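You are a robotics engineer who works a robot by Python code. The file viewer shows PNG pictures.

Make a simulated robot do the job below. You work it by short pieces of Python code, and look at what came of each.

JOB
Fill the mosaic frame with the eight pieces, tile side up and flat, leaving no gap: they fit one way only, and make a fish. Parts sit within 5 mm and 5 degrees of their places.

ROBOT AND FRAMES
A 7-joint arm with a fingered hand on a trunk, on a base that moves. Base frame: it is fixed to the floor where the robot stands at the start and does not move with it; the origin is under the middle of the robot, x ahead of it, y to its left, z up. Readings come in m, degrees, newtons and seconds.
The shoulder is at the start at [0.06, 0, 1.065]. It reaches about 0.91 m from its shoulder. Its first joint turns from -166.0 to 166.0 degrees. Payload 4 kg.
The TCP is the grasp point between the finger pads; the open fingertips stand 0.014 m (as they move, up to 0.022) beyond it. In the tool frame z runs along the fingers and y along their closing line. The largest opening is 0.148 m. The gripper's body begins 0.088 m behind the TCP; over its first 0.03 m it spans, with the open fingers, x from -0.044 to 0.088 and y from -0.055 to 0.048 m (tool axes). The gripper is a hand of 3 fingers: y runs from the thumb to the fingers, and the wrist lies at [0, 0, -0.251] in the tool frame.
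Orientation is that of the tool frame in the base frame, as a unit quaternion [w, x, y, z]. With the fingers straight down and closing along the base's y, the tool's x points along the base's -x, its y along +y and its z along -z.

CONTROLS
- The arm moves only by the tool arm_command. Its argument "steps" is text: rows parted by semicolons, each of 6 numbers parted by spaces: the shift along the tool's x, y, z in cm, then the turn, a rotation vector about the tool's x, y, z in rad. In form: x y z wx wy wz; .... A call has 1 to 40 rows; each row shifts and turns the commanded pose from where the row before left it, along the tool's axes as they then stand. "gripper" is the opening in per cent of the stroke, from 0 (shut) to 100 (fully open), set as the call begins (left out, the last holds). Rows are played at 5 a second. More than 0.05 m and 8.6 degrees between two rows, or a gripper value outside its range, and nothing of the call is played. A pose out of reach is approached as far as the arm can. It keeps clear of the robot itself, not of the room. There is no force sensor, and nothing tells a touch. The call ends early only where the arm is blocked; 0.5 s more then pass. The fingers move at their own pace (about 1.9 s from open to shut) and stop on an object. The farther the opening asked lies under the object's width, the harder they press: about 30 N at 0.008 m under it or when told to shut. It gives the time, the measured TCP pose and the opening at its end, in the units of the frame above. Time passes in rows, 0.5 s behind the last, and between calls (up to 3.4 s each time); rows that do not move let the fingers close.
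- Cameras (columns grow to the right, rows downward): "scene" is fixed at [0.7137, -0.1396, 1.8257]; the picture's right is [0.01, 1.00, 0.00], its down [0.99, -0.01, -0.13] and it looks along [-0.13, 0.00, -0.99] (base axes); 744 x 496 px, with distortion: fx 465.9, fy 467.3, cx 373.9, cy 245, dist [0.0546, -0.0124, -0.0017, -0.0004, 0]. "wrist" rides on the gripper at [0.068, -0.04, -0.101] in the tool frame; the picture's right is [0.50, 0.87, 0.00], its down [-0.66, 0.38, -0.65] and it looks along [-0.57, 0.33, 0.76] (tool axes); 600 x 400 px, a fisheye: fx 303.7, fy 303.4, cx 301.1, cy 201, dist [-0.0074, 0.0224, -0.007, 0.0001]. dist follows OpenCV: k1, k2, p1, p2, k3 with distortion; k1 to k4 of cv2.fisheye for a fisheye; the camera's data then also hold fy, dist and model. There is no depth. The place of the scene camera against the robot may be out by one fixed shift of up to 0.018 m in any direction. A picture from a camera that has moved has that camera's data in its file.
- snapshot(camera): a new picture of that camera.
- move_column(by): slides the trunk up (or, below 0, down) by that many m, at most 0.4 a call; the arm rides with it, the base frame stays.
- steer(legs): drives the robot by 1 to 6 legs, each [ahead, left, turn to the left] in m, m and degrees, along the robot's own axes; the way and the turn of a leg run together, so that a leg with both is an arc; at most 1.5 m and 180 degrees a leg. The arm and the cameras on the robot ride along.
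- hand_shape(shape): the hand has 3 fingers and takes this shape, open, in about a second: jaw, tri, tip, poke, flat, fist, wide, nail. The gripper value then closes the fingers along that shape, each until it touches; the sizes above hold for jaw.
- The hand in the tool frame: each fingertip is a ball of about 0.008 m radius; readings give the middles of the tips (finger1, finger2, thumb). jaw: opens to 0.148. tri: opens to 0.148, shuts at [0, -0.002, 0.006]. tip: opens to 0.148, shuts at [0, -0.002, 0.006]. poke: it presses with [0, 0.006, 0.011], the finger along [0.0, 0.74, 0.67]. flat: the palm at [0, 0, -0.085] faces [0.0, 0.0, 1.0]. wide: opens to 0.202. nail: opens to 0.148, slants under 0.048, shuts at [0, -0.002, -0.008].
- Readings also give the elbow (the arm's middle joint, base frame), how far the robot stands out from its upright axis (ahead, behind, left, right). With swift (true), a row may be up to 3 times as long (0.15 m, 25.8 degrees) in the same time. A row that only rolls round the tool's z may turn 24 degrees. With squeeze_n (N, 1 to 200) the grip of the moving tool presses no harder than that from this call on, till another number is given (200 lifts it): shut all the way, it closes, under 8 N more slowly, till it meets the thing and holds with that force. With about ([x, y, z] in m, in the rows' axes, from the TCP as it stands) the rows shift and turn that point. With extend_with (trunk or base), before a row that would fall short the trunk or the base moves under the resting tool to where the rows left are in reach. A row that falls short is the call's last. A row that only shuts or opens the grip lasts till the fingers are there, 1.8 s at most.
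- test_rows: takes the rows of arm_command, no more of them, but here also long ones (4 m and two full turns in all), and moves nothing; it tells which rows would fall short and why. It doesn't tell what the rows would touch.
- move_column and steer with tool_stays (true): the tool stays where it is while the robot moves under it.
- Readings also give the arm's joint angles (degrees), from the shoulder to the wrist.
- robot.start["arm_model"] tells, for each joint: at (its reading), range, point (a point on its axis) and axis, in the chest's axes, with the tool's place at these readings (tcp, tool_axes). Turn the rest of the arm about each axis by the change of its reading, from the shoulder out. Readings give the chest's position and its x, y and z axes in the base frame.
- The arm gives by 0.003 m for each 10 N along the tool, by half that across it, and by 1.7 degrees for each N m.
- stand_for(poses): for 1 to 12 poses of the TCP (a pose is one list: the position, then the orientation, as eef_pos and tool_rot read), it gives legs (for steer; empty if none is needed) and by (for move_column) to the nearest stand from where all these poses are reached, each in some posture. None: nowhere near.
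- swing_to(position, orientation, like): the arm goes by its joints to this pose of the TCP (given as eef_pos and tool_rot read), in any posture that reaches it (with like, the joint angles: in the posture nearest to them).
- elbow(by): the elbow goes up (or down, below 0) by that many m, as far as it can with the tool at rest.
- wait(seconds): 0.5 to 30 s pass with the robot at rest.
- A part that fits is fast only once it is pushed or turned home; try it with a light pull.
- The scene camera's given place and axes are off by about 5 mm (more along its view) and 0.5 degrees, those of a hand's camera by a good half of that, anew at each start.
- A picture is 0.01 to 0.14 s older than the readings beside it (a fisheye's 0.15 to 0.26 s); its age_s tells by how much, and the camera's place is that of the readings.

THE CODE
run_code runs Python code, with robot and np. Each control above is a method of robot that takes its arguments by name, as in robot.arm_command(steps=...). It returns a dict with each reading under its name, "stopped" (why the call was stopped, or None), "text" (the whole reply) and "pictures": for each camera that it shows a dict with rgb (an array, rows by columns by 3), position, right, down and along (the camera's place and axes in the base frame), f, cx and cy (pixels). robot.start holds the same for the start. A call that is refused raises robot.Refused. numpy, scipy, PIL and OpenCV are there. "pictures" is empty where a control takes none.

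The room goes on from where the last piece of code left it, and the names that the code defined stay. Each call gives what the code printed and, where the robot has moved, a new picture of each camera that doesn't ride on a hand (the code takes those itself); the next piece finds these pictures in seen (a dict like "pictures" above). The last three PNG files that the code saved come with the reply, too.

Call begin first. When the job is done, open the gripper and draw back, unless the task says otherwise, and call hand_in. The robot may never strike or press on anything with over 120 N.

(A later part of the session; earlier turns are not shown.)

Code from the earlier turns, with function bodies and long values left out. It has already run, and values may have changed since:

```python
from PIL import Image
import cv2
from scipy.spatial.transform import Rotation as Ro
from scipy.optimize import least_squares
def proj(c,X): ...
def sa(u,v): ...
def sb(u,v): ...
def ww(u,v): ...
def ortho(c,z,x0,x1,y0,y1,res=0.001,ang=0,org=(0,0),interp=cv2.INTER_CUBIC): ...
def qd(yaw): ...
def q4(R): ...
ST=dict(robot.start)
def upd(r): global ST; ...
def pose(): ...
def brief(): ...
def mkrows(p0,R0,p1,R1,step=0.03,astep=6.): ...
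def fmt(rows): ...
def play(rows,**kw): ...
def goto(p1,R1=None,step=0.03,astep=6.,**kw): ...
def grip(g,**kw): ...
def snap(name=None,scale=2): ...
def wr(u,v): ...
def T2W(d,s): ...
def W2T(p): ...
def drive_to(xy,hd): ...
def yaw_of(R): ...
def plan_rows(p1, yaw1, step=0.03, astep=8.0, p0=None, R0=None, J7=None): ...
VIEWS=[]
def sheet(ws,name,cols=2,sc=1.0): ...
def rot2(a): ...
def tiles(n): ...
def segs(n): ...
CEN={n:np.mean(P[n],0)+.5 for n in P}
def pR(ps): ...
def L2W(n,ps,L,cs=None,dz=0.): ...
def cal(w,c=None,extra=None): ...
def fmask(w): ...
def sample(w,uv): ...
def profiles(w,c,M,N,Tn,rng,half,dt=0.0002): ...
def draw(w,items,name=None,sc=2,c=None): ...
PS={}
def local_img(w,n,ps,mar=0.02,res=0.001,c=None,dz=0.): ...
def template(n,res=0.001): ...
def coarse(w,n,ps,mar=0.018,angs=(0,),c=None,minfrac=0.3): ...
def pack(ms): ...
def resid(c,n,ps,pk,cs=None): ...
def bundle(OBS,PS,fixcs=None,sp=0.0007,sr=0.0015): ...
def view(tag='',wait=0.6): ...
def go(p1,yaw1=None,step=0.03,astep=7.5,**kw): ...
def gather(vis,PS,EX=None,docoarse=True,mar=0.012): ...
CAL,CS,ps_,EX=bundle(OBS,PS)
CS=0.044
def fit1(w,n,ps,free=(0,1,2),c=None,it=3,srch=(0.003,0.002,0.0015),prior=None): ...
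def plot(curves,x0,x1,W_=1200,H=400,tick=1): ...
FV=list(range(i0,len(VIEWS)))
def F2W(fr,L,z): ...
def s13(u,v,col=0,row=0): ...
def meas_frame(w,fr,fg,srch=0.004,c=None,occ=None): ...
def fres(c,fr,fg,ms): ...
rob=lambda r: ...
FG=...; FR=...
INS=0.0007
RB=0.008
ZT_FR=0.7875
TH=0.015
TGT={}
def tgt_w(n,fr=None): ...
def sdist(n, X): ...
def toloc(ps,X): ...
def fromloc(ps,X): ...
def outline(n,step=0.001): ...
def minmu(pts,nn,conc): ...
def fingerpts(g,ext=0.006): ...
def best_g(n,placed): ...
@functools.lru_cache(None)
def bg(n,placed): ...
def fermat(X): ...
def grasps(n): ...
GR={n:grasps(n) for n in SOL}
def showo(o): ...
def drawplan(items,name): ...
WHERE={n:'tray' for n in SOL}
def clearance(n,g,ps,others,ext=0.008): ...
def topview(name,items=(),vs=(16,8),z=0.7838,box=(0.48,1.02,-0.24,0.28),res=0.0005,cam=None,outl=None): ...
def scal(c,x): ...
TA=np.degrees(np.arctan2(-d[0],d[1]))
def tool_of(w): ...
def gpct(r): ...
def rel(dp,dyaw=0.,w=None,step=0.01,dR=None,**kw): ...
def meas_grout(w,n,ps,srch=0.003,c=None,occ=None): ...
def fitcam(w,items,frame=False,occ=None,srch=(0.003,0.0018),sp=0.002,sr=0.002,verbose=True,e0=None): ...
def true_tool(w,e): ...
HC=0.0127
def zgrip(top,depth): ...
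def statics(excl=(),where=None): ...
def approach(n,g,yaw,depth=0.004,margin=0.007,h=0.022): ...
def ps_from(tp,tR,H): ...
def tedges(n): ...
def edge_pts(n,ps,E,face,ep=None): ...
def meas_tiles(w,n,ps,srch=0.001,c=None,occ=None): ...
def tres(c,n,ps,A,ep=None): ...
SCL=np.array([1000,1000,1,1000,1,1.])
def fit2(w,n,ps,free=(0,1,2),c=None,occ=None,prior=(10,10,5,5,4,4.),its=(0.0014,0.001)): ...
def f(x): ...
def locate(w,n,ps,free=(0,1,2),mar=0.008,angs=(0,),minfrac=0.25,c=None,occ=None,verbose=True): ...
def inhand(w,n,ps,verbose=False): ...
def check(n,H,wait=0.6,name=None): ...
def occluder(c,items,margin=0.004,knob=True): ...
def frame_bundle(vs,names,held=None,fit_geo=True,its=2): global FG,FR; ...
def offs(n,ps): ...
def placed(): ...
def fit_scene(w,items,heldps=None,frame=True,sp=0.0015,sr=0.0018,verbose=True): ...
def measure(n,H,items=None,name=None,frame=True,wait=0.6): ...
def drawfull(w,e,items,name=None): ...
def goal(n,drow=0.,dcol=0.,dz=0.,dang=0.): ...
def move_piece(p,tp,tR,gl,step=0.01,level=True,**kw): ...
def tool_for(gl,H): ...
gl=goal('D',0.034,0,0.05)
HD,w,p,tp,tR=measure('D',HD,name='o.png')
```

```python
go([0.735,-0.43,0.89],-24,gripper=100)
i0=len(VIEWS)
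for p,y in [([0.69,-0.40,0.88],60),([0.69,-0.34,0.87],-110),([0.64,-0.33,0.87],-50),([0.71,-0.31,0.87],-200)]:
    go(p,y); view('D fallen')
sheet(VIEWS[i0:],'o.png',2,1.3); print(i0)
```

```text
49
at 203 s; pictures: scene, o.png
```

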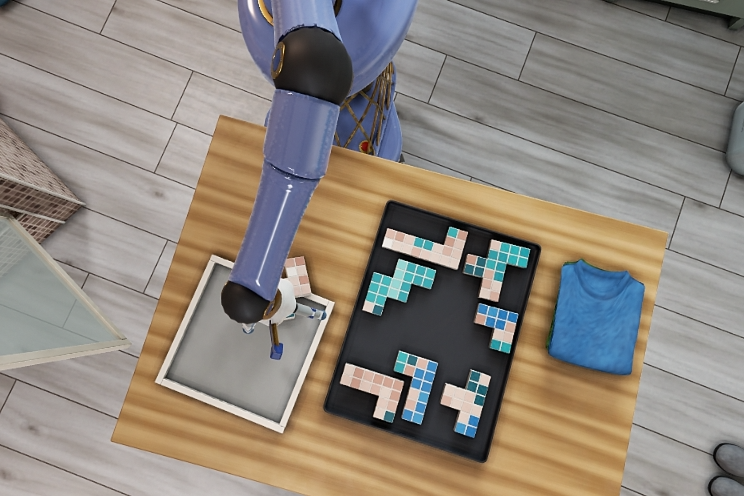

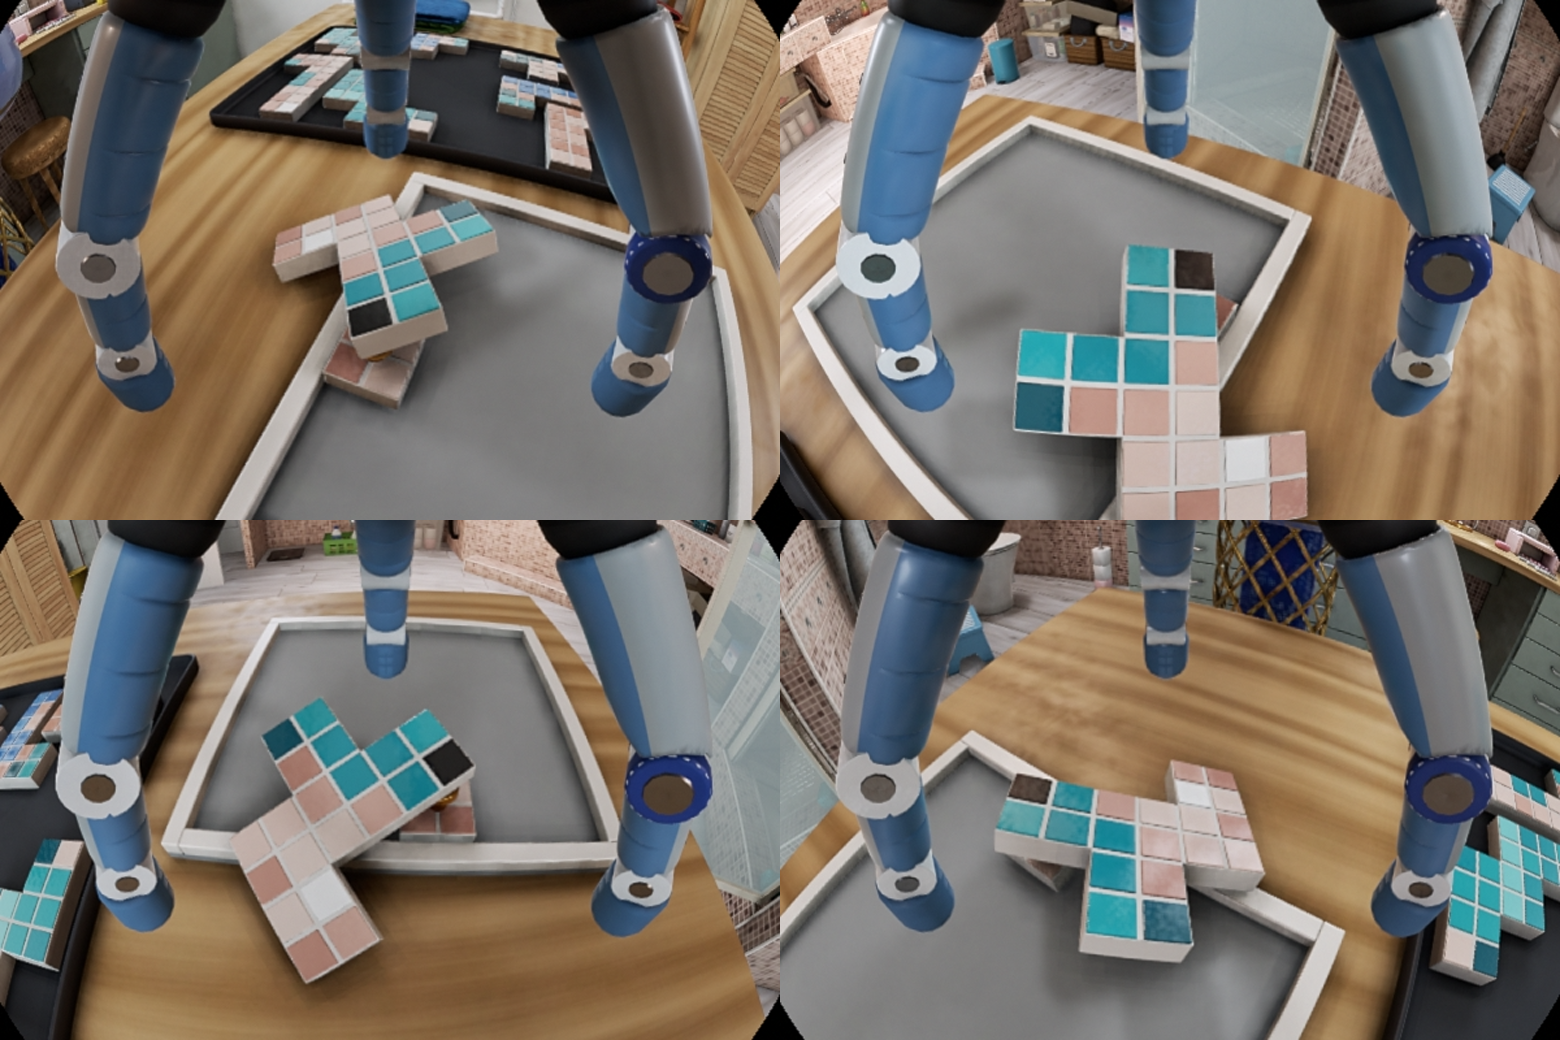

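```python
w=VIEWS[51]; L=np.array([(1,0),(2,0),(3,1),(3,2),(2,3),(0,3),(0,2),(1,2)],float)
uv=np.array([s13(u,v,0,1) for u,v in [(473,764),(430,709),(322,698),(262,738),(229,839),(307,981),(381,935),(332,865)]])
s=least_squares(lambda x:(proj(cal(w),L2W('D',x/SCL,L))-uv).ravel(),np.array([0.68,-0.33,10,0.80,0,0])*SCL); pD=s.x/SCL; print(pD.round(4),np.abs(s.fun).max())
R_=[]
for v in range(49,53):
    w=VIEWS[v]; e=fit_scene(w,{'#':PS['#']},{'D':pD}); EX[v]=e
    p=locate(w,'D',pD,range(6),c=cal(w,extra=e))
    if p is not None: R_.append(p); print(p.round(4))
    if v in (49,51): print('#',locate(w,'#',PS['#'],c=cal(w,extra=e),mar=0.003) if False else fit2(w,'#',PS['#'],c=cal(w,extra=e),occ=occluder(cal(w,extra=e),{'D':pD}))[0])
pD=np.median(R_,0); print(pD)
for L in [(1,0),(2,0),(3,1),(3,2),(2,3),(0,3),(0,2)]: print(L,L2W('D',pD,np.array(L,float),dz=-TH).round(4))
Image.fromarray(np.vstack([drawfull(VIEWS[v],EX[v],{'D':pD,'#':PS['#']}) for v in (49,51)])).save('o.png')
```

```text
[  0.6849  -0.3197  12.3018   0.805  -14.3921 -15.4128] 3.0627453575427808
 scene {'#': 4} frame 27 e [ 0.8  0.5  0.9 -0.4  0.1 -0.3] rms 0.34 sd [0.42 0.3  0.38]
 locate D ncc 0.88 vis 1.00 n 87 [-3.23  0.33 -0.01  4.9  -0.13 -1.01] rms 0.80
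[  0.6817  -0.3194  12.2879   0.8099 -14.5196 -16.4273]
# None
 scene {'#': 2} frame 30 e [ 0.1 -0.   0.6 -0.7 -1.3  0.6] rms 0.48 sd [0.39 0.48 0.16]
 locate D ncc 0.93 vis 0.96 n 118 [-2.74 -0.28 -0.22  3.64  0.19 -0.23] rms 0.99
[  0.6822  -0.32    12.0784   0.8086 -14.2052 -15.6417]
 scene {'#': 5} frame 38 e [-0.1  0.6  0.8 -0.6 -0.3 -1.1] rms 0.33 sd [0.34 0.33 0.2 ]
 locate D ncc 0.94 vis 1.00 n 141 [-1.7   0.37  0.11  4.03  0.85 -0.46] rms 0.82
[  0.6832  -0.3193  12.4162   0.809  -13.5443 -15.873 ]
# None
 scene {} frame 19 e [ 0.2  1.   0.6 -0.8 -0.4  1.6] rms 0.47 sd [0.5  0.36 0.36]
 locate D ncc 0.91 vis 1.00 n 107 [-4.13  0.56  0.18  3.66  0.32 -0.85] rms 0.84
[  0.6808  -0.3192  12.4774   0.8087 -14.0677 -16.2631]
[  0.68193612  -0.31936557  12.35205709   0.80883733 -14.13649298
 -16.06803057]
(1, 0) [[ 0.6781 -0.3986  0.8121]]
(2, 0) [[ 0.7197 -0.388   0.8216]]
(3, 1) [[ 0.7538 -0.336   0.8182]]
(3, 2) [[ 0.7462 -0.2947  0.8053]]
(2, 3) [[ 0.697  -0.2639  0.7828]]
(0, 3) [[ 0.6137 -0.2851  0.7638]]
(0, 2) [[ 0.6213 -0.3265  0.7767]]
at 203 s; pictures: o.png
```

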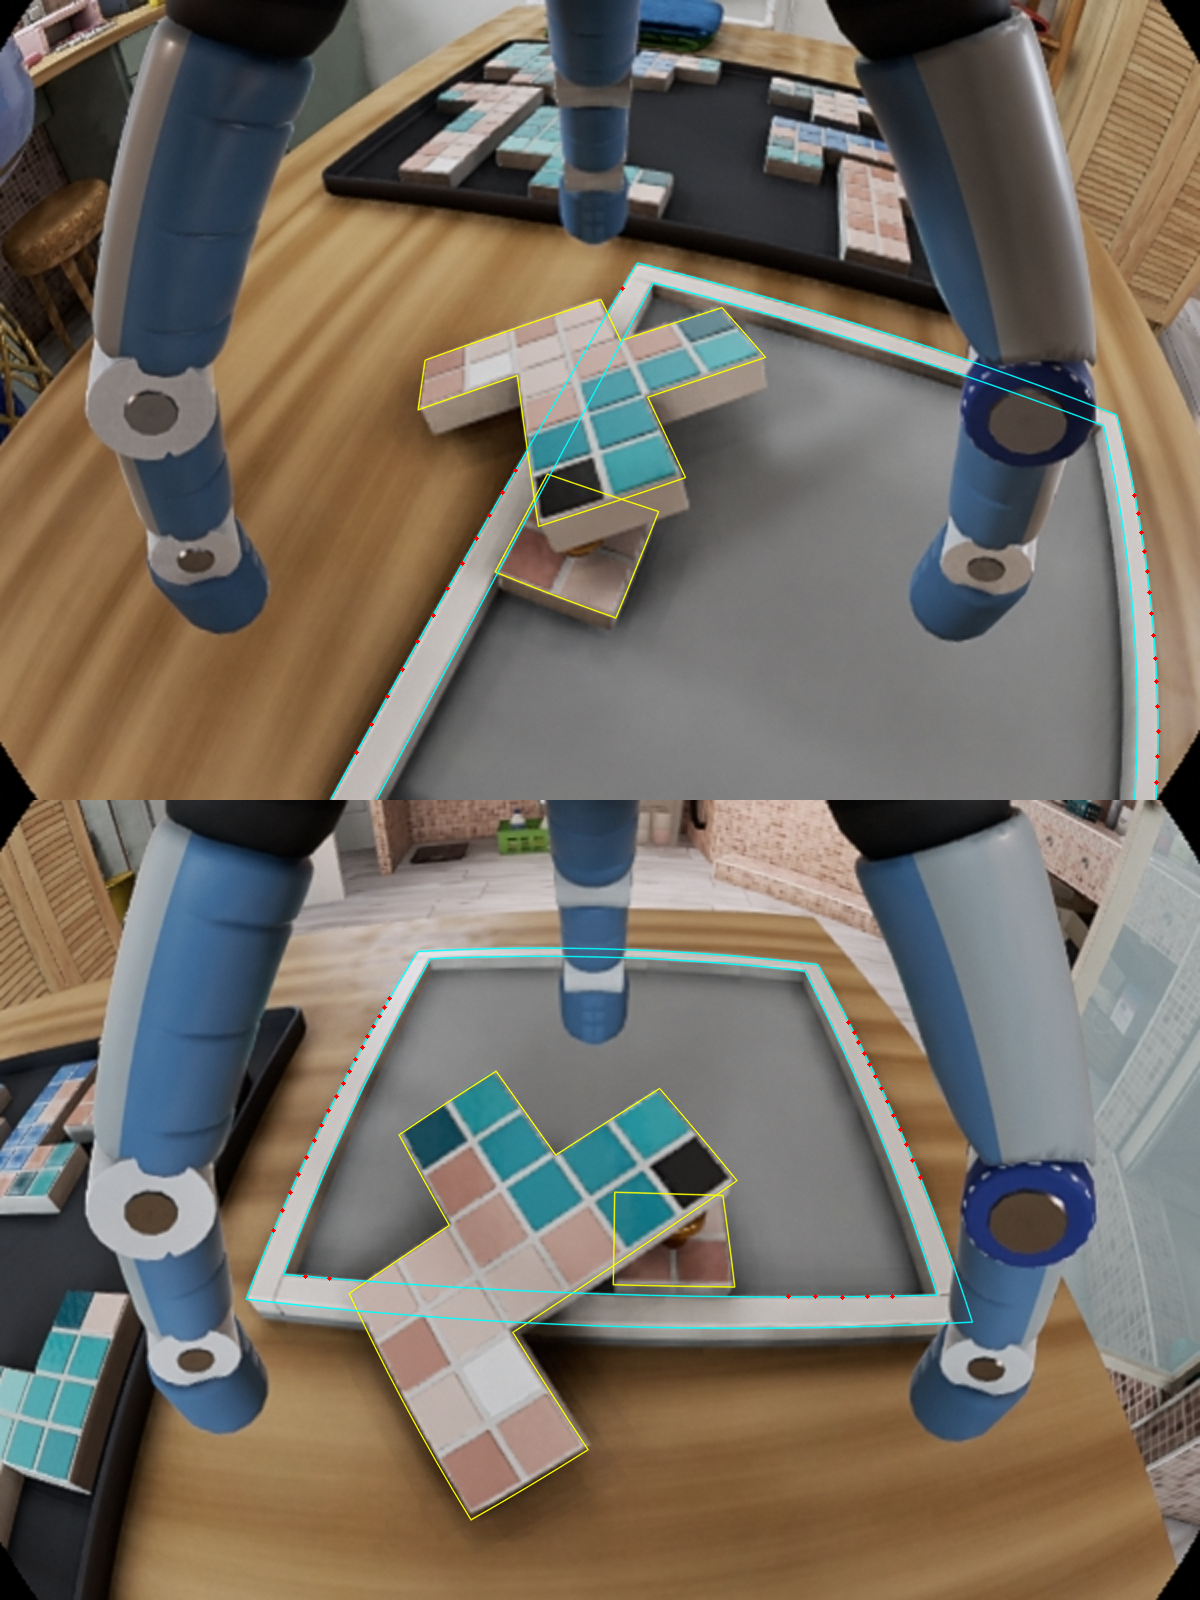

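```python
tips=np.array([[0.0276, 0.0143, 0.0058], [-0.0289, 0.0168, 0.0047], [-0.0004, -0.038, 0.0053]])
loc=HD[1].inv().apply(tips-HD[0]); print('tips in piece frame',(loc*1000).round(1),'dist',(sdist('D',loc[:,:2])[0]*1000).round(1))
print('cells',(loc[:,:2]/CS+CEN['D']).round(2))
g=GR['D'][4]; print((g['pts']/CS+CEN['D']).round(2),g['c'],g['yaw'])
X=np.array([(np.array([2,1])-CEN['D'])*CS+[0.0063,-0.0063],(np.array([2,2])-CEN['D'])*CS+[0.0063,0.0063],(np.array([1,1.5])-CEN['D'])*CS+[-0.0063,0]])
c=fermat(X); r=np.linalg.norm(X-c,axis=1); D_=(X-c)/r[:,None]
gD=dict(c=c,pts=X,rr=r,r=r.mean(),D=D_,yaw=(np.degrees(np.arctan2(D_[2,1],D_[2,0]))+90)); print(gD)
def grasp_pose(ps,g,depth,k=0):
    Rp=Ro.from_matrix(pR(ps)); R=Rp*qd(g['yaw']+120*k)
    return np.array([ps[0],ps[1],ps[3]])+Rp.apply([g['c'][0],g['c'][1],-depth+HC-RB]),R
tp,tR=grasp_pose(pD,gD,0.0075); print(tp,yaw_of(tR),tR.as_matrix()[:,2])
for r_ in (0.04,0.046): print(np.array([tp+tR.apply([d[0]*r_,d[1]*r_,0.0047]) for d in [(.866,.5),(-.866,.5),(0,-1)]]).round(4))
print(PS['#'])
up=-tR.as_matrix()[:,2]
go([0.68,-0.32,0.89],yaw_of(tR)); 
print(robot.test_rows(steps=fmt(mkrows(*pose(),tp+up*0.06,tR)+mkrows(tp+up*0.06,tR,tp,tR)))['text'])
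```

```text
tips in piece frame [[ 26.7  20.1  -4.5]
 [ 27.1 -36.5  -4.8]
 [-26.6  -6.   -4.3]] dist [5.4 5.8 5.3]
cells [[2.11 2.16]
 [2.12 0.87]
 [0.9  1.56]]
[[2.17 2.37]
 [0.83 1.58]
 [2.17 0.83]] [ 0.0097892  -0.00483305] 30.391280630462546
{'c': array([ 0.01196099, -0.0088    ]), 'pts': array([[ 0.0283, -0.0371],
       [ 0.0283,  0.0195],
       [-0.0283, -0.0088]]), 'rr': array([0.03267803, 0.03267803, 0.04026099]), 'r': np.float64(0.035205679284733074), 'D': array([[ 5.00000000e-01, -8.66025404e-01],
       [ 5.00000000e-01,  8.66025404e-01],
       [-1.00000000e+00, -4.30869581e-17]]), 'yaw': np.float64(-90.0)}
[ 0.69553604 -0.32543251  0.81140241] -75.71685240097212 [ 0.27396414 -0.24103092 -0.93104658]
[[ 0.7098 -0.2892  0.8012]
 [ 0.7217 -0.3543  0.8215]
 [ 0.659  -0.3362  0.7984]]
[[ 0.7117 -0.2836  0.8003]
 [ 0.7254 -0.3585  0.8237]
 [ 0.6533 -0.3376  0.7971]]
[ 6.84782910e-01 -3.80353217e-01 -2.15690143e+01  7.88347145e-01
 -1.43380848e-02  4.46526950e-04]
every row is in reach
fingertips at the last pose, as now bent (base frame): [[0.723, -0.249, 0.794], [0.747, -0.383, 0.835], [0.619, -0.345, 0.787]]
at 206 s; pictures: scene
```

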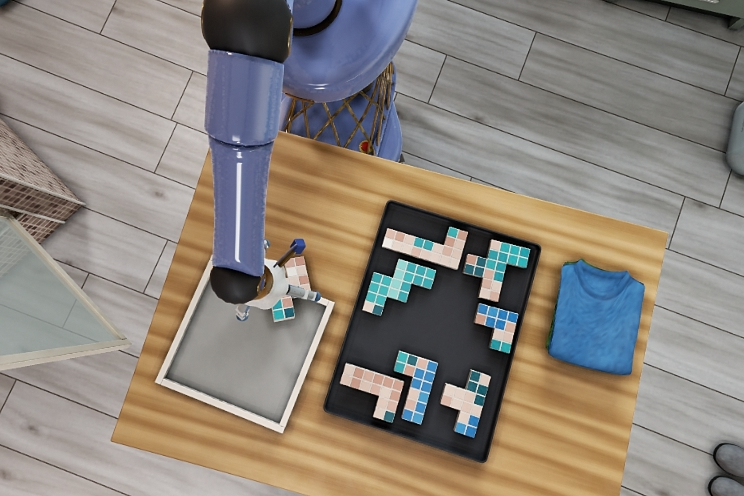

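```python
gD['c']=np.array([0.0105,-0.0088])
tp,tR=grasp_pose(pD,gD,0.0075)
goto(tp+up*0.06,tR,step=0.015,astep=4,gripper=gpct(0.047)); goto(tp+up*0.025,tR,step=0.01)
for it in range(2):
    w=view(); p=locate(w,'D',pD,range(6),mar=0.004)
    tp,tR=grasp_pose(p,gD,0.0075); up=-tR.as_matrix()[:,2]; cp,cR=tool_of(w)
    print('corr',((tp+up*0.025-cp)*1000).round(1),np.degrees((tR*cR.inv()).as_rotvec()).round(2))
    play(mkrows(cp,cR,tp+up*(0.025 if it==0 else 0),tR,0.005,3))
w=view(); p,H=inhand(w,'D',pD,True); print(H[0],np.degrees(H[1].as_rotvec())); brief()
draw(w,[('D',p,(255,255,0))],'o.png')
```

```text
locate D ncc 0.91 vis 0.94 n 121 [-0.09  1.48 -0.12 -1.13  0.14 -0.05] rms 0.82
corr [-0.5 -0.3  0.3] [-0.07  0.13  0.07]
 locate D ncc 0.91 vis 0.94 n 121 [-1.21  0.3  -0.14  0.12  0.13 -0.01] rms 0.81
corr [ 0.2 -0.2 -0.2] [ 0.24 -0.13  0.02]
 locate D ncc 0.88 vis 0.90 n 105 [ 0.2   1.17 -0.03  0.29  0.22 -0.24] rms 0.80
[ 0.00936541 -0.01037398 -0.0033609 ] [127.08271533 127.16453641  -0.63126538]
t 213.4 p [ 0.6938 -0.3256  0.8116] yaw -75.87 z-axis [ 0.271 -0.244 -0.931] open 0.0782 J [-31.1, 57.5, -21.3, 95.2, 8.6, 14.6, -14.3] base [0.0804, -0.2456, -15.5] chest [0.0794, -0.2477, 1.144]
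at 213 s; pictures: scene, o.png
```

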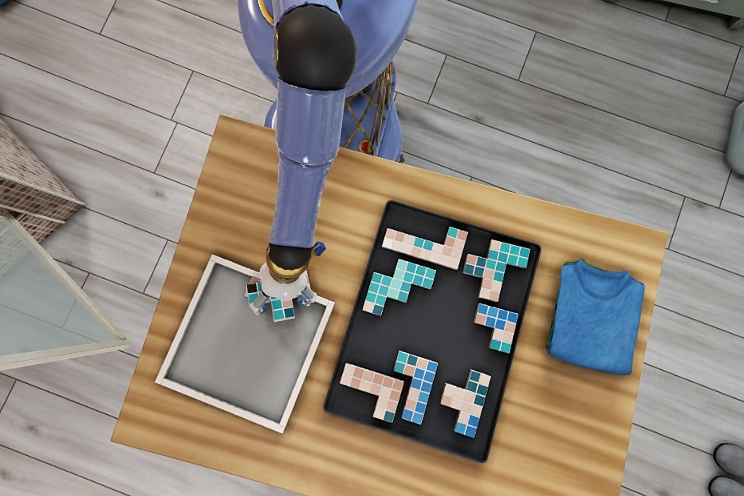

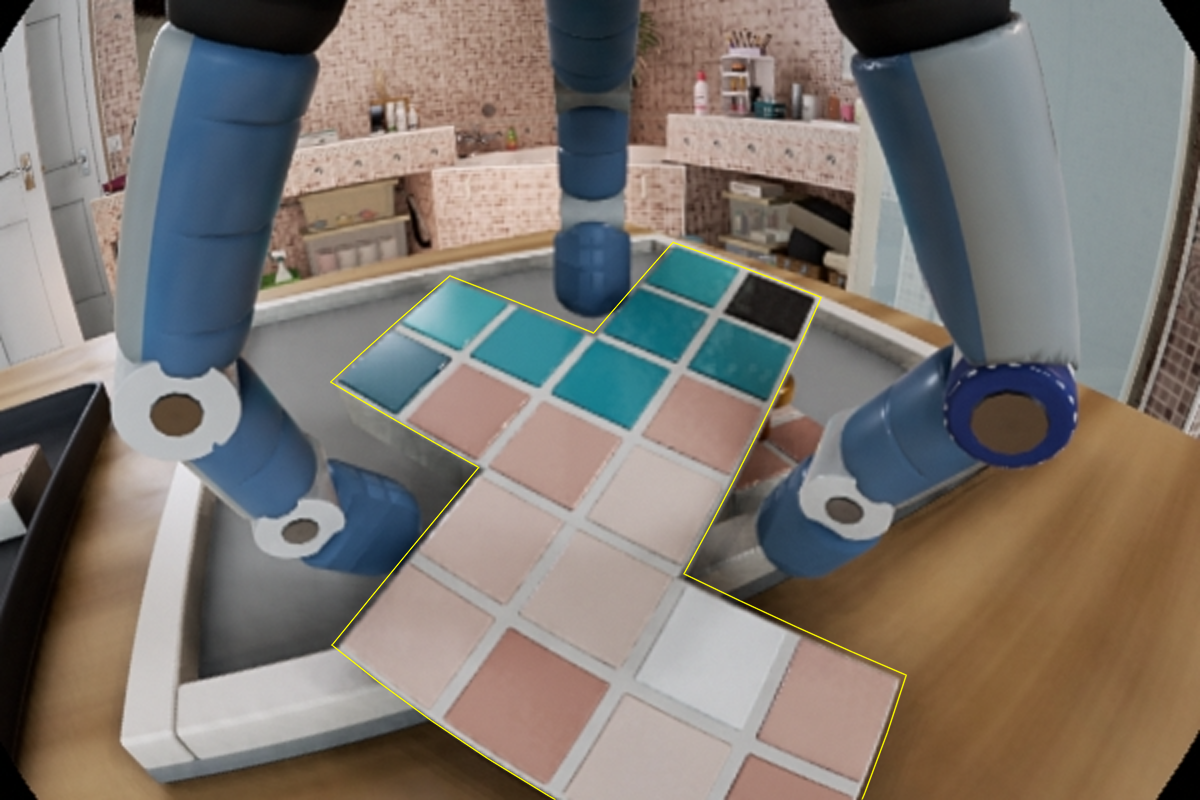

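```python
def tipinfo(n,H):
    loc=H[1].inv().apply(np.array(ST['fingertips'])-H[0]); print('  tips: cells',(loc[:,:2]/CS+CEN[n]).round(2).tolist(),'under top',(-loc[:,2]*1000).round(1),'from face',(sdist(n,loc[:,:2])[0]*1000).round(1),'r',(np.linalg.norm(np.array(ST['fingertips'])[:,:2],axis=1)*1000).round(1))
r=grip(0,squeeze_n=20); print(r['text'])
HD,w,p=check('D',H); tipinfo('D',HD)
rel([0,0,0.004],step=0.002); HD,w,p=check('D',HD); tipinfo('D',HD)
HD,w,p=check('D',HD,wait=3,name='o.png'); tipinfo('D',HD)
```

```text
clock: 214.9
eef_pos: [0.6939, -0.3256, 0.8116]
tool_rot: [0.185, 0.617, 0.765, -0.01]
opening: 0.0579
shape: jaw
fingertips: [[0.0336, 0.0182, 0.006], [-0.0278, 0.0171, 0.0057], [-0.0008, -0.0402, 0.0067]]
joint angles: [-31.1, 57.5, -21.3, 95.2, 8.6, 14.6, -14.3]
elbow: [0.4314, -0.196, 1.2993]
joints allow a turn about the tool's z of: [230.0, -220.0]
trunk travel left (down, up): [-0.58, 0.01]
robot x, y, heading: [0.0804, -0.2456, -15.5]
stands out: [0.662, 0.329, 0.317, 0.306]
chest position: [0.0794, -0.2477, 1.144]
chest axes: [[0.9633, -0.2684, -0.0001], [0.2684, 0.9633, -0.0001], [0.0001, 0.0001, 1.0]]
 t 215.5 in hand [ 10.  -10.6  -3.5] slip [ 0.68 -0.2  -0.14] [-0.09  0.14 -0.58] tilt [-14.03 -16.14] z 0.8085 open 0.0549
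  tips: cells [[2.12, 2.1], [2.12, 0.88], [0.9, 1.47]] under top [8.9 9.5 9.8] from face [5.  6.  5.1] r [32.1 31.  37. ]
 t 216.9 in hand [ 10.2 -11.   -3.5] slip [ 0.14 -0.42  0.05] [-0.43 -0.33 -0.06] tilt [-14.51 -16.68] z 0.8122 open 0.0549
  tips: cells [[2.1, 2.11], [2.13, 0.87], [0.91, 1.47]] under top [8.2 8.6 9.6] from face [5.  6.2 4.7] r [32.  31.1 37. ]
 t 219.9 in hand [ 10.1 -12.1  -3.4] slip [-0.08 -1.12  0.04] [ 0.   -0.14 -0.  ] tilt [-14.48 -16.82] z 0.8119 open 0.0556
  tips: cells [[2.1, 2.11], [2.11, 0.87], [0.88, 1.47]] under top [8.8 8.4 8.7] from face [5.2 5.7 5.8] r [31.4 30.4 39.2]
at 220 s; pictures: scene, o.png
```

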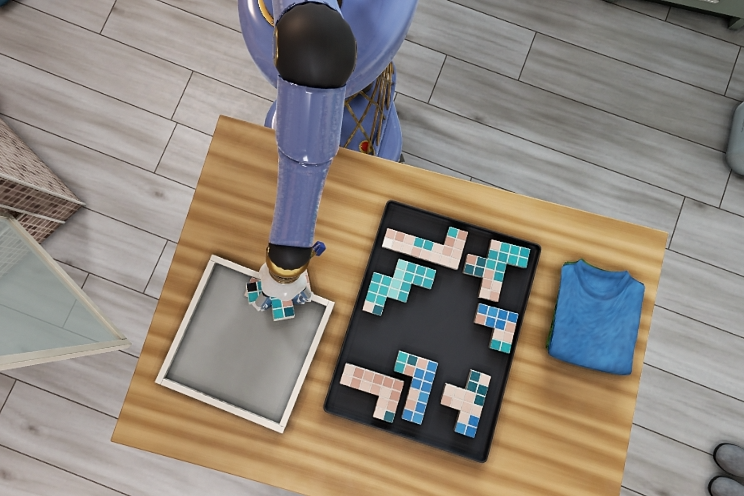

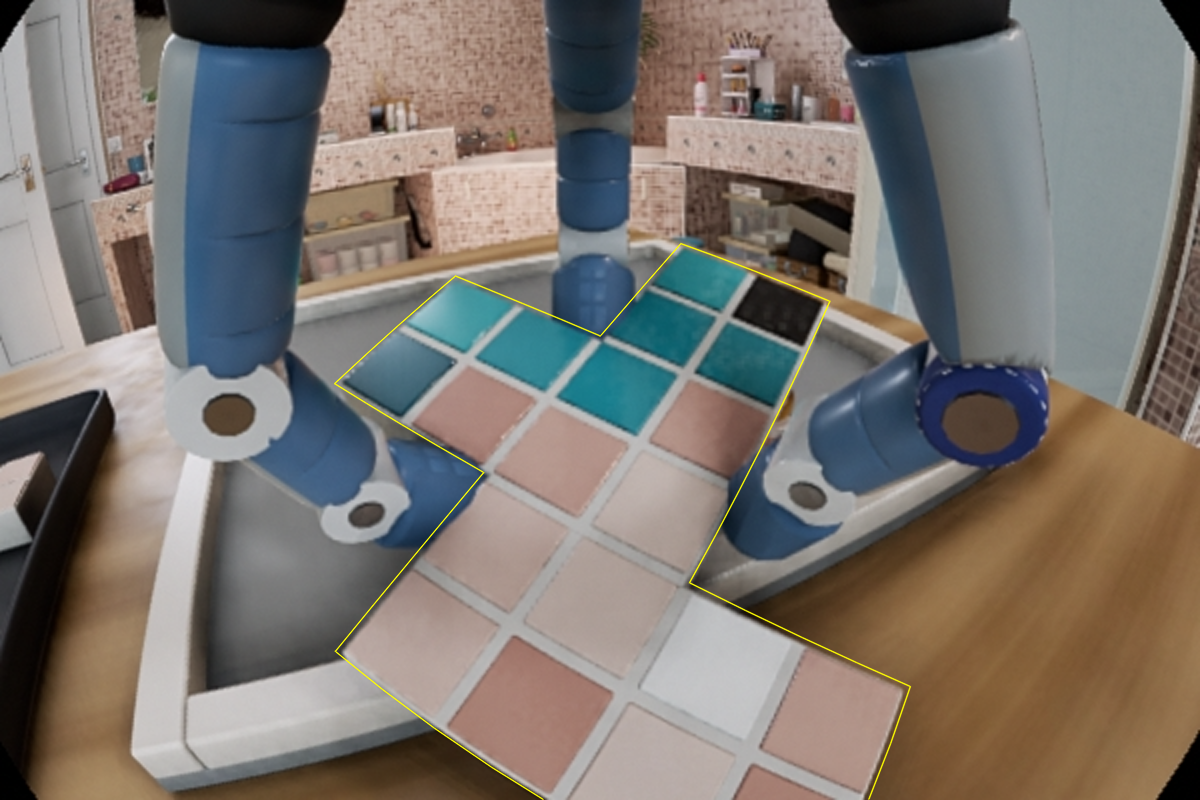

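```python
HD,w,p=check('D',HD,wait=3); tipinfo('D',HD)
rel([0,0,0.024],step=0.004); HD,w,p=check('D',HD); tipinfo('D',HD)
tp,tR=tool_of(w); gl=np.r_[p[0]+0.01,p[1],p[2],0.8375,0,0]
dR=Ro.from_matrix(pR(gl)@pR(p).T); x0=np.array([p[0],p[1],p[3]]); x1=np.array([gl[0],gl[1],gl[3]])
play(mkrows(tp,tR,x1+dR.apply(tp-x0),dR*tR,0.005,2.)); HD,w,p=check('D',HD,name='o.png'); tipinfo('D',HD); brief()
```

```text
t 222.9 in hand [ 10.2 -12.9  -3.4] slip [ 0.08 -0.83  0.05] [ 0.1   0.21 -0.03] tilt [-14.42 -16.6 ] z 0.8117 open 0.0556
  tips: cells [[2.12, 2.11], [2.09, 0.88], [0.9, 1.46]] under top [8.4 9.3 8.8] from face [5.7 4.5 4.9] r [31.5 29.1 39.2]
 t 225.0 in hand [ 10.2 -13.3  -3.3] slip [ 0.02 -0.32  0.04] [ 0.01 -0.06  0.18] tilt [-14.44 -16.58] z 0.8361 open 0.0557
  tips: cells [[2.12, 2.13], [2.09, 0.88], [0.91, 1.46]] under top [7.8 9.3 9.6] from face [5.8 4.7 4.8] r [32.2 29.1 39.4]
 t 228.2 in hand [ 10.5 -13.9  -3.4] slip [ 0.3  -0.65 -0.06] [-0.19 -0.13  0.57] tilt [ 0.21 -0.39] z 0.8372 open 0.0566
  tips: cells [[2.11, 2.11], [2.12, 0.9], [0.92, 1.46]] under top [9.  8.9 9.6] from face [5.4 5.  4.3] r [31.1 28.1 39.4]
t 228.2 p [ 0.7039 -0.3246  0.8346] yaw -77.82 z-axis [-0.008  0.009 -1.   ] open 0.0566 J [-14.5, 60.8, -9.0, 72.6, 11.3, 47.9, -25.4] base [0.0804, -0.2456, -15.5] chest [0.0796, -0.2478, 1.144]
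at 228 s; pictures: scene, o.png
```

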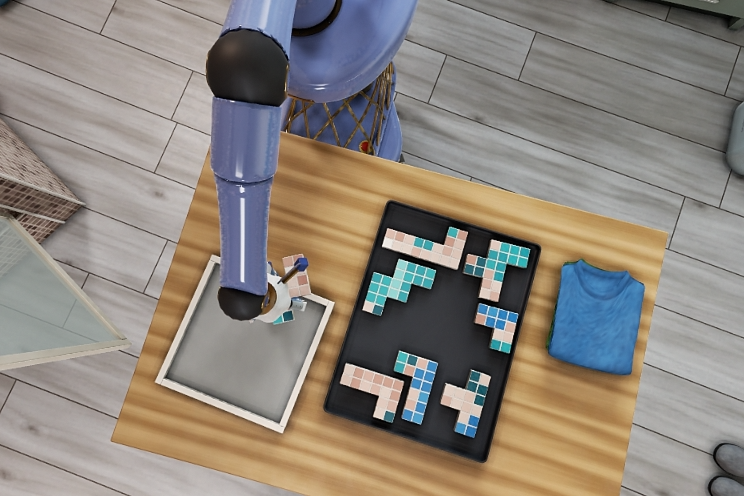

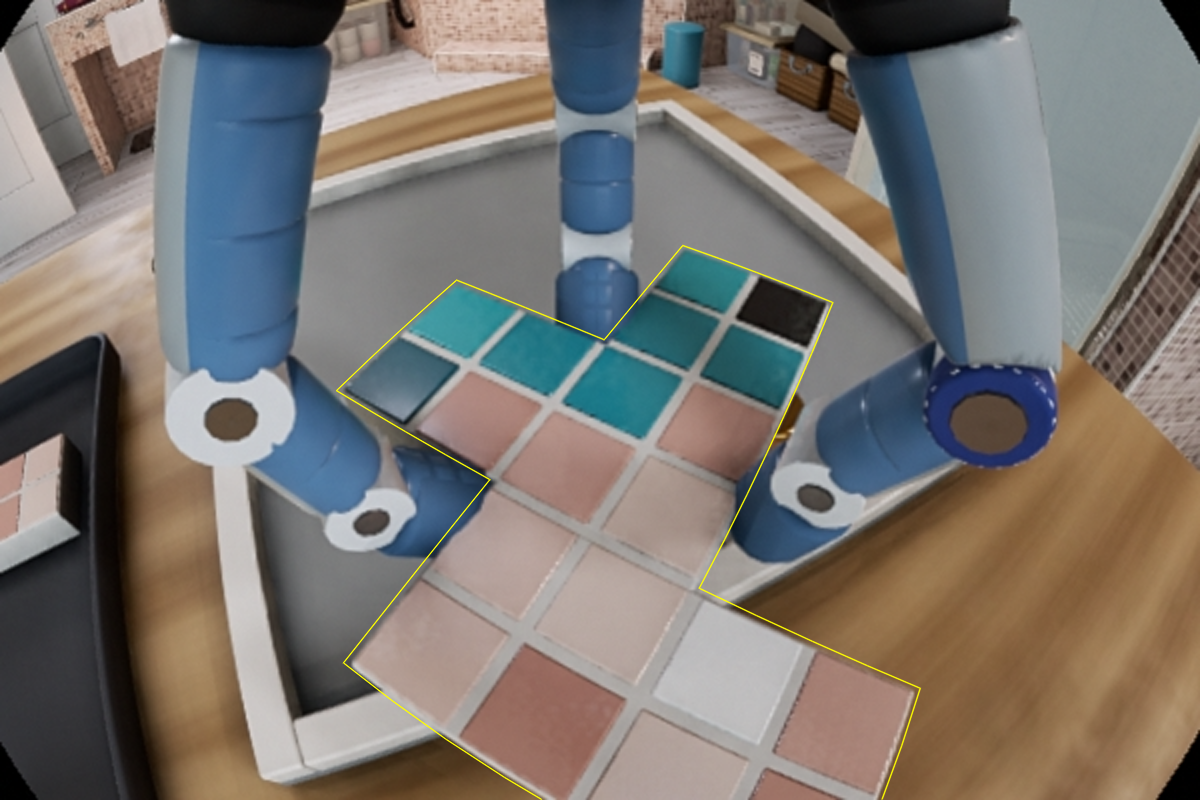

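```python
def carry(p,tp,tR,gl,step=0.008,astep=2.5,level=True,**kw):
    if not level: gl=np.r_[gl[:4],p[4:6]]
    dR=Ro.from_matrix(pR(gl)@pR(p).T); x0=np.array([p[0],p[1],p[3]]); x1=np.array([gl[0],gl[1],gl[3]])
    return play(mkrows(tp,tR,x1+dR.apply(tp-x0),dR*tR,step,astep),**kw)
ZTAB=0.7645
xy=T2W(0.19,-0.17)
carry(p,*tool_of(w),np.r_[xy,p[2],0.8375,0,0]); HD,w,p=check('D',HD); tipinfo('D',HD)
carry(p,*tool_of(w),np.r_[xy,p[2],ZTAB+TH+0.004,0,0],step=0.006); HD,w,p=check('D',HD); tipinfo('D',HD)
op=ST['opening']; print(op)
grip((op-0.006)/0.148*100,squeeze_n=200); HD,w,p=check('D',HD); tipinfo('D',HD)
for k in range(3): HD,w,p=check('D',HD,wait=3,name='o.png'); tipinfo('D',HD)
```

```text
t 233.3 in hand [ 10.4 -13.9  -3.3] slip [-0.06 -0.03  0.09] [-0.18 -0.03  0.04] tilt [-0.55  0.22] z 0.8382 open 0.0566
  tips: cells [[2.11, 2.11], [2.12, 0.9], [0.92, 1.46]] under top [8.9 9.  9.6] from face [5.4 5.  4.3] r [31.1 28.1 39.4]
 t 236.3 in hand [ 10.4 -14.   -3.4] slip [-0.02 -0.01 -0.05] [0.02 0.09 0.03] tilt [-0.12 -0.17] z 0.7824 open 0.0566
  tips: cells [[2.11, 2.11], [2.12, 0.9], [0.92, 1.46]] under top [8.9 9.  9.7] from face [5.4 5.  4.3] r [31.1 28.1 39.4]
0.0566
 t 237.6 in hand [ 10.4 -14.   -3.4] slip [-0.03  0.   -0.04] [ 0.18  0.04 -0.23] tilt [ 0.05 -0.09] z 0.7824 open 0.0565
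  tips: cells [[2.11, 2.11], [2.12, 0.91], [0.92, 1.46]] under top [9.  8.9 9.7] from face [5.4 4.9 4.2] r [31.1 28.1 39.4]
 t 240.6 in hand [ 10.3 -14.   -3.4] slip [-0.04 -0.01  0.04] [-0.   -0.07  0.04] tilt [ 0.07 -0.16] z 0.7824 open 0.0565
  tips: cells [[2.11, 2.11], [2.12, 0.91], [0.92, 1.46]] under top [9.  8.9 9.6] from face [5.4 4.8 4.2] r [31.1 28.1 39.4]
 t 243.6 in hand [ 10.4 -14.   -3.4] slip [ 0.02 -0.   -0.02] [0.01 0.02 0.  ] tilt [ 0.07 -0.14] z 0.7824 open 0.0565
  tips: cells [[2.11, 2.11], [2.12, 0.91], [0.92, 1.46]] under top [9.  8.9 9.6] from face [5.4 4.9 4.2] r [31.1 28.1 39.4]
 t 246.6 in hand [ 10.3 -14.   -3.3] slip [-0.06  0.02  0.04] [0.05 0.05 0.05] tilt [ 0.11 -0.08] z 0.7824 open 0.0565
  tips: cells [[2.11, 2.11], [2.12, 0.91], [0.92, 1.46]] under top [8.9 8.8 9.6] from face [5.4 4.8 4.3] r [31.1 28.1 39.4]
at 247 s; pictures: scene, o.png
```

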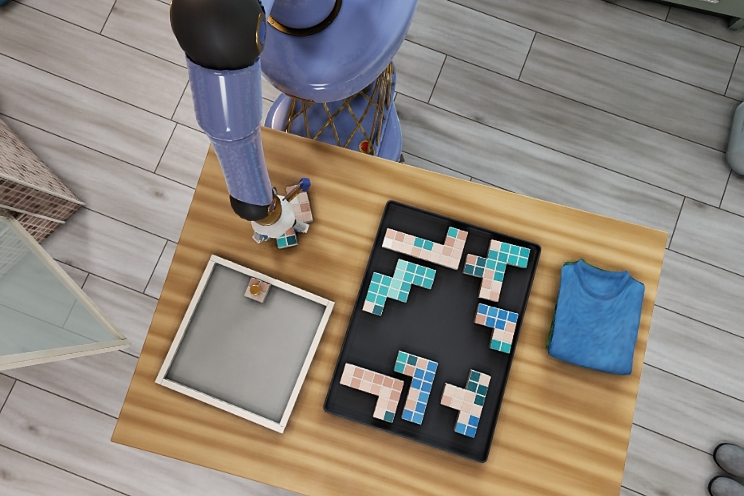

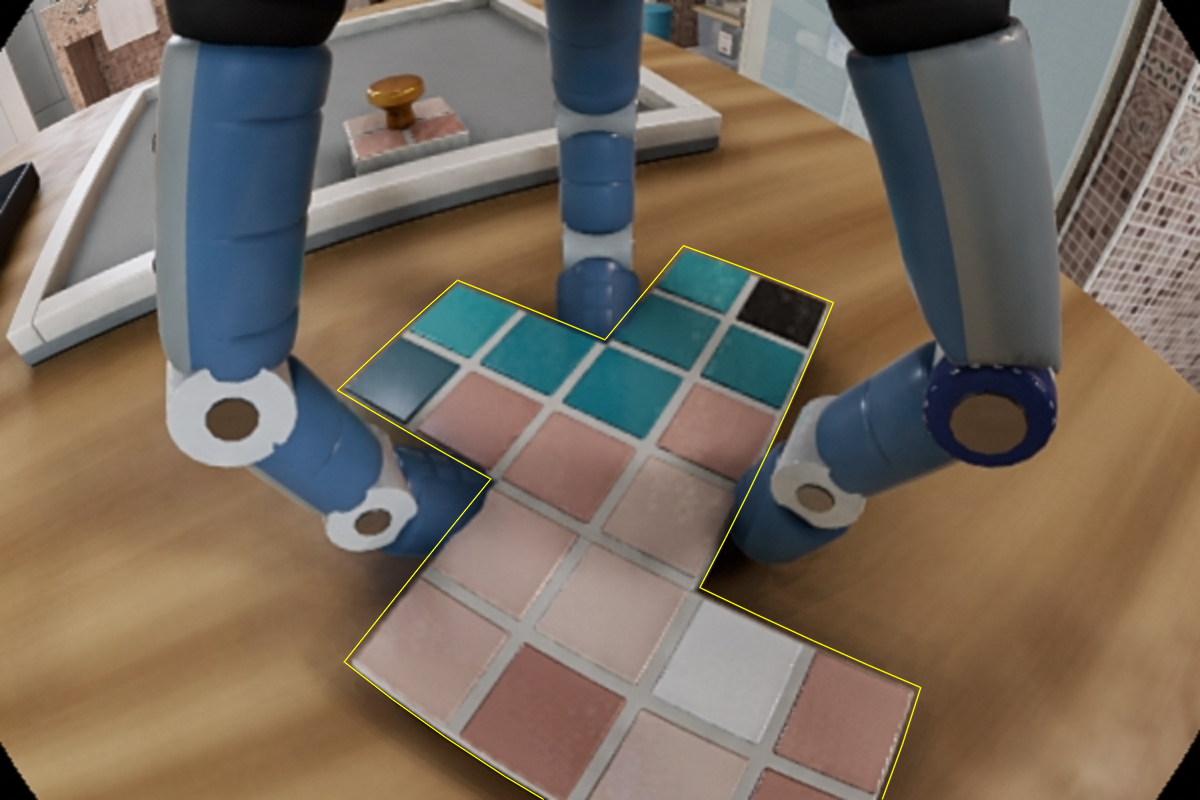

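```python
def turn(dyaw,astep):
    R0=pose()[1]; play(mkrows(np.zeros(3),R0,np.zeros(3),Ro.from_euler('z',dyaw,degrees=True)*R0,0.01,astep))
turn(54,6); HD,w,p=check('D',HD); tipinfo('D',HD)
for k in range(5):
    rel([0,0,-0.001]); HD,w,p=check('D',HD)
    if HD[0][2]<-0.0037: break
brief()
grip(gpct(0.047)); w=view(); pD=locate(w,'D',p,range(6)); print(pD, ST['fingertips'])
```

```text
t 249.3 in hand [ 10.3 -14.   -3.2] slip [-0.04 -0.    0.14] [ 0.01 -0.06 -0.04] tilt [ 0.47 -0.07] z 0.7838 open 0.0564
  tips: cells [[2.11, 2.11], [2.12, 0.91], [0.92, 1.46]] under top [8.8 8.7 9.4] from face [5.4 4.8 4.3] r [31.1 28.1 39.4]
 t 250.5 in hand [ 10.7 -15.5  -3.7] slip [ 0.39 -1.58 -0.46] [ 0.2  -1.82  1.27] tilt [ 2.22 -0.54] z 0.7820 open 0.0564
 t 251.7 in hand [ 10.6 -15.5  -3.6] slip [-0.02  0.02  0.08] [-0.04 -0.1  -0.01] tilt [ 2.39 -0.63] z 0.7812 open 0.0564
 t 252.7 in hand [ 10.6 -15.5  -3.6] slip [-0.01  0.07 -0.03] [ 0.09  0.19 -0.03] tilt [ 2.19 -0.47] z 0.7802 open 0.0564
 t 253.7 in hand [ 10.3 -13.9  -3.5] slip [-0.35  1.58  0.13] [-0.13  2.07 -1.17] tilt [0.14 0.2 ] z 0.7797 open 0.0564
 t 254.7 in hand [ 10.3 -13.8  -3.5] slip [ 0.01  0.02 -0.04] [-0.04  0.    0.  ] tilt [0.11 0.18] z 0.7796 open 0.0565
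t 254.7 p [ 0.5374 -0.329   0.7761] yaw -23.54 z-axis [-0.013 -0.001 -1.   ] open 0.0565 J [-3.1, 51.2, 3.9, 112.9, -11.5, 16.9, -65.4] base [0.0804, -0.2456, -15.5] chest [0.0792, -0.2478, 1.1439]
 locate D ncc 0.66 vis 0.91 n 102 [ 0.53  0.49  0.04  0.37 -0.17 -0.15] rms 1.09
[ 5.23717560e-01 -3.37327540e-01  6.64971215e+01  7.79996993e-01
 -5.84761438e-02  3.23950596e-02] [[0.0409, 0.0236, 0.0048], [-0.0451, 0.0269, 0.0063], [0.0004, -0.0482, 0.006]]
at 257 s; pictures: scene
```

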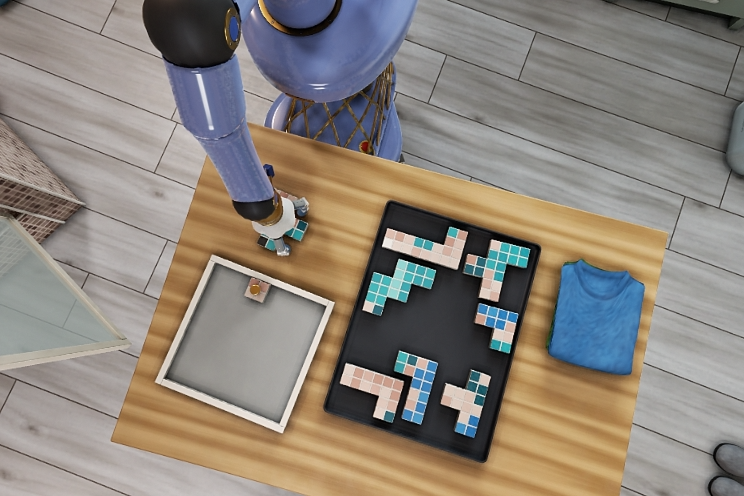

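```python
def locate(w,n,ps,free=(0,1,2),mar=0.008,angs=(0,),minfrac=0.25,c=None,occ=None,verbose=True):
    ps=np.r_[ps,0,0][:6]; c=c or cal(w); starts=[ps]
    s,p,fr=coarse(w,n,ps,mar=mar,angs=angs,minfrac=minfrac,c=c)
    if p is not None: starts.append(p)
    for q in list(starts):
        p1,k,sd=fit1(w,n,q,[f for f in free if f<3],c=c,it=2)
        if p1 is not None: starts.append(p1)
        if 3 in free:
            p1,k,sd=fit1(w,n,q,[f for f in free if f<4],c=c,it=2)
            if p1 is not None: starts.append(p1)
    best=None
    for q in starts:
        p,A,sd=fit2(w,n,q,free,c=c,occ=occ,its=(0.0014,0.0012,0.001))
        if p is None: continue
        r=tres(c,n,p,A); sc=(A[:,10]*np.exp(-(r/1.5)**2)).sum()
        if best is None or sc>best[0]: best=(sc,p,A,r)
    if best is None: print(' locate',n,'failed',s,fr); return None
    sc,p,A,r=best; w['nfit']=len(A)
    if verbose or sc<20: print(' locate',n,'ncc %.2f vis %.2f n %d score %.0f'%(s,fr,len(A),sc),((p-ps)*SCL).round(2),'rms %.2f'%np.sqrt(np.mean(rob(r)**2)))
    return p
def inhand(w,n,ps,verbose=False):
    p=locate(w,n,ps,range(6),mar=0.005,angs=(-2,0,2),verbose=verbose)
    if p is None: raise RuntimeError('piece not found in hand')
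    tp,tR=tool_of(w)
    return p,(tR.inv().apply([p[0],p[1],p[3]]-tp),tR.inv()*Ro.from_matrix(pR(p)))
p_,H_=inhand(VIEWS[-4],'D',ps_from(*tool_of(VIEWS[-4]),HD),True); print(H_[0],p_)
def align(n,ps,g,depth,k=None,h=0.,w=None,step=0.005):
    w=w or view(); p=locate(w,n,ps,range(6),mar=0.005); cp,cR=tool_of(w)
    tp,tR=min([grasp_pose(p,g,depth,k) for k in range(3)],key=lambda t:(t[1]*cR.inv()).magnitude())
    tp=tp+[0,0,h]; print(' corr',((tp-cp)*1000).round(1),np.degrees((tR*cR.inv()).as_rotvec()).round(2))
    play(mkrows(cp,cR,tp,tR,step,3)); return p
p=align('D',pD,gD,0.0035,w=w); w=view(); p,H=inhand(w,'D',p); print(H[0])
grip(0,squeeze_n=20); HD,w,p=check('D',H); tipinfo('D',HD)
HD,w,p=check('D',HD,wait=8); tipinfo('D',HD)
rel([0,0,0.004],step=0.002); HD,w,p=check('D',HD); tipinfo('D',HD)
HD,w,p=check('D',HD,wait=8); tipinfo('D',HD)
turn(-30,2.5); HD,w,p=check('D',HD); tipinfo('D',HD)
turn(30,6); HD,w,p=check('D',HD,name='o.png'); tipinfo('D',HD)
```

```text
locate D ncc 0.57 vis 0.77 n 75 score 42 [ 0.07 -0.08 -0.08 -0.37  0.16 -0.08] rms 1.02
[ 0.01020179 -0.01389035 -0.00314518] [ 0.52366122 -0.33794148 66.35389755  0.77975199  0.37274958  0.09632617]
 locate D ncc 0.65 vis 0.92 n 104 score 59 [-0.01 -0.01 -0.01  0.    0.02 -0.03] rms 1.09
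 corr [-3.7 -2.7  5.6] [-0.02 -0.15 -0.03]
[ 0.00851249 -0.00985665  0.00016183]
 t 260.3 in hand [ 10.2 -10.7  -0.7] slip [ 1.69 -0.83 -0.85] [ 0.06 -0.3  -0.28] tilt [0.32 0.13] z 0.7798 open 0.0537
  tips: cells [[2.12, 2.12], [2.11, 0.91], [0.9, 1.45]] under top [5.8 7.2 5.9] from face [6.  4.6 5. ] r [33.1 29.3 37. ]
 t 268.3 in hand [ 10.2 -11.7  -0.6] slip [ 0.01 -1.05  0.07] [ 0.05 -0.1  -0.23] tilt [0.42 0.11] z 0.7798 open 0.0544
  tips: cells [[2.11, 2.13], [2.11, 0.89], [0.9, 1.46]] under top [5.5 7.9 6.4] from face [5.4 5.5 5.2] r [32.8 29.7 38.2]
 t 269.8 in hand [ 10.3 -12.3  -0.6] slip [ 0.13 -0.56 -0.01] [-0.06 -0.36  0.29] tilt [ 0.81 -0.18] z 0.7846 open 0.0544
  tips: cells [[2.12, 2.13], [2.09, 0.9], [0.91, 1.46]] under top [5.7 7.8 6.3] from face [6.1 4.6 4.7] r [32.8 28.5 38.2]
 t 277.8 in hand [ 10.4 -12.9  -0.4] slip [ 0.01 -0.64  0.2 ] [-0.32  0.06  0.15] tilt [ 0.63 -0.44] z 0.7843 open 0.0544
  tips: cells [[2.12, 2.14], [2.1, 0.9], [0.91, 1.46]] under top [6.  7.8 6.1] from face [5.9 5.1 4.5] r [32.9 28.5 38.6]
 t 281.1 in hand [ 10.4 -13.   -0.3] slip [ 0.07 -0.09  0.15] [-0.3   0.79  0.12] tilt [-0.42 -0.27] z 0.7839 open 0.0548
  tips: cells [[2.12, 2.14], [2.1, 0.9], [0.92, 1.46]] under top [5.4 7.5 6.3] from face [6.2 5.2 4.3] r [32.9 28.5 38.6]
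 t 283.1 in hand [ 10.4 -13.1  -0.4] slip [ 0.01 -0.06 -0.13] [ 0.36 -0.69  0.16] tilt [ 0.56 -0.64] z 0.7849 open 0.0542
  tips: cells [[2.12, 2.13], [2.1, 0.89], [0.92, 1.46]] under top [6.  7.7 6.1] from face [6.2 5.1 4.3] r [32.9 28.5 38.6]
at 283 s; pictures: scene, o.png
```

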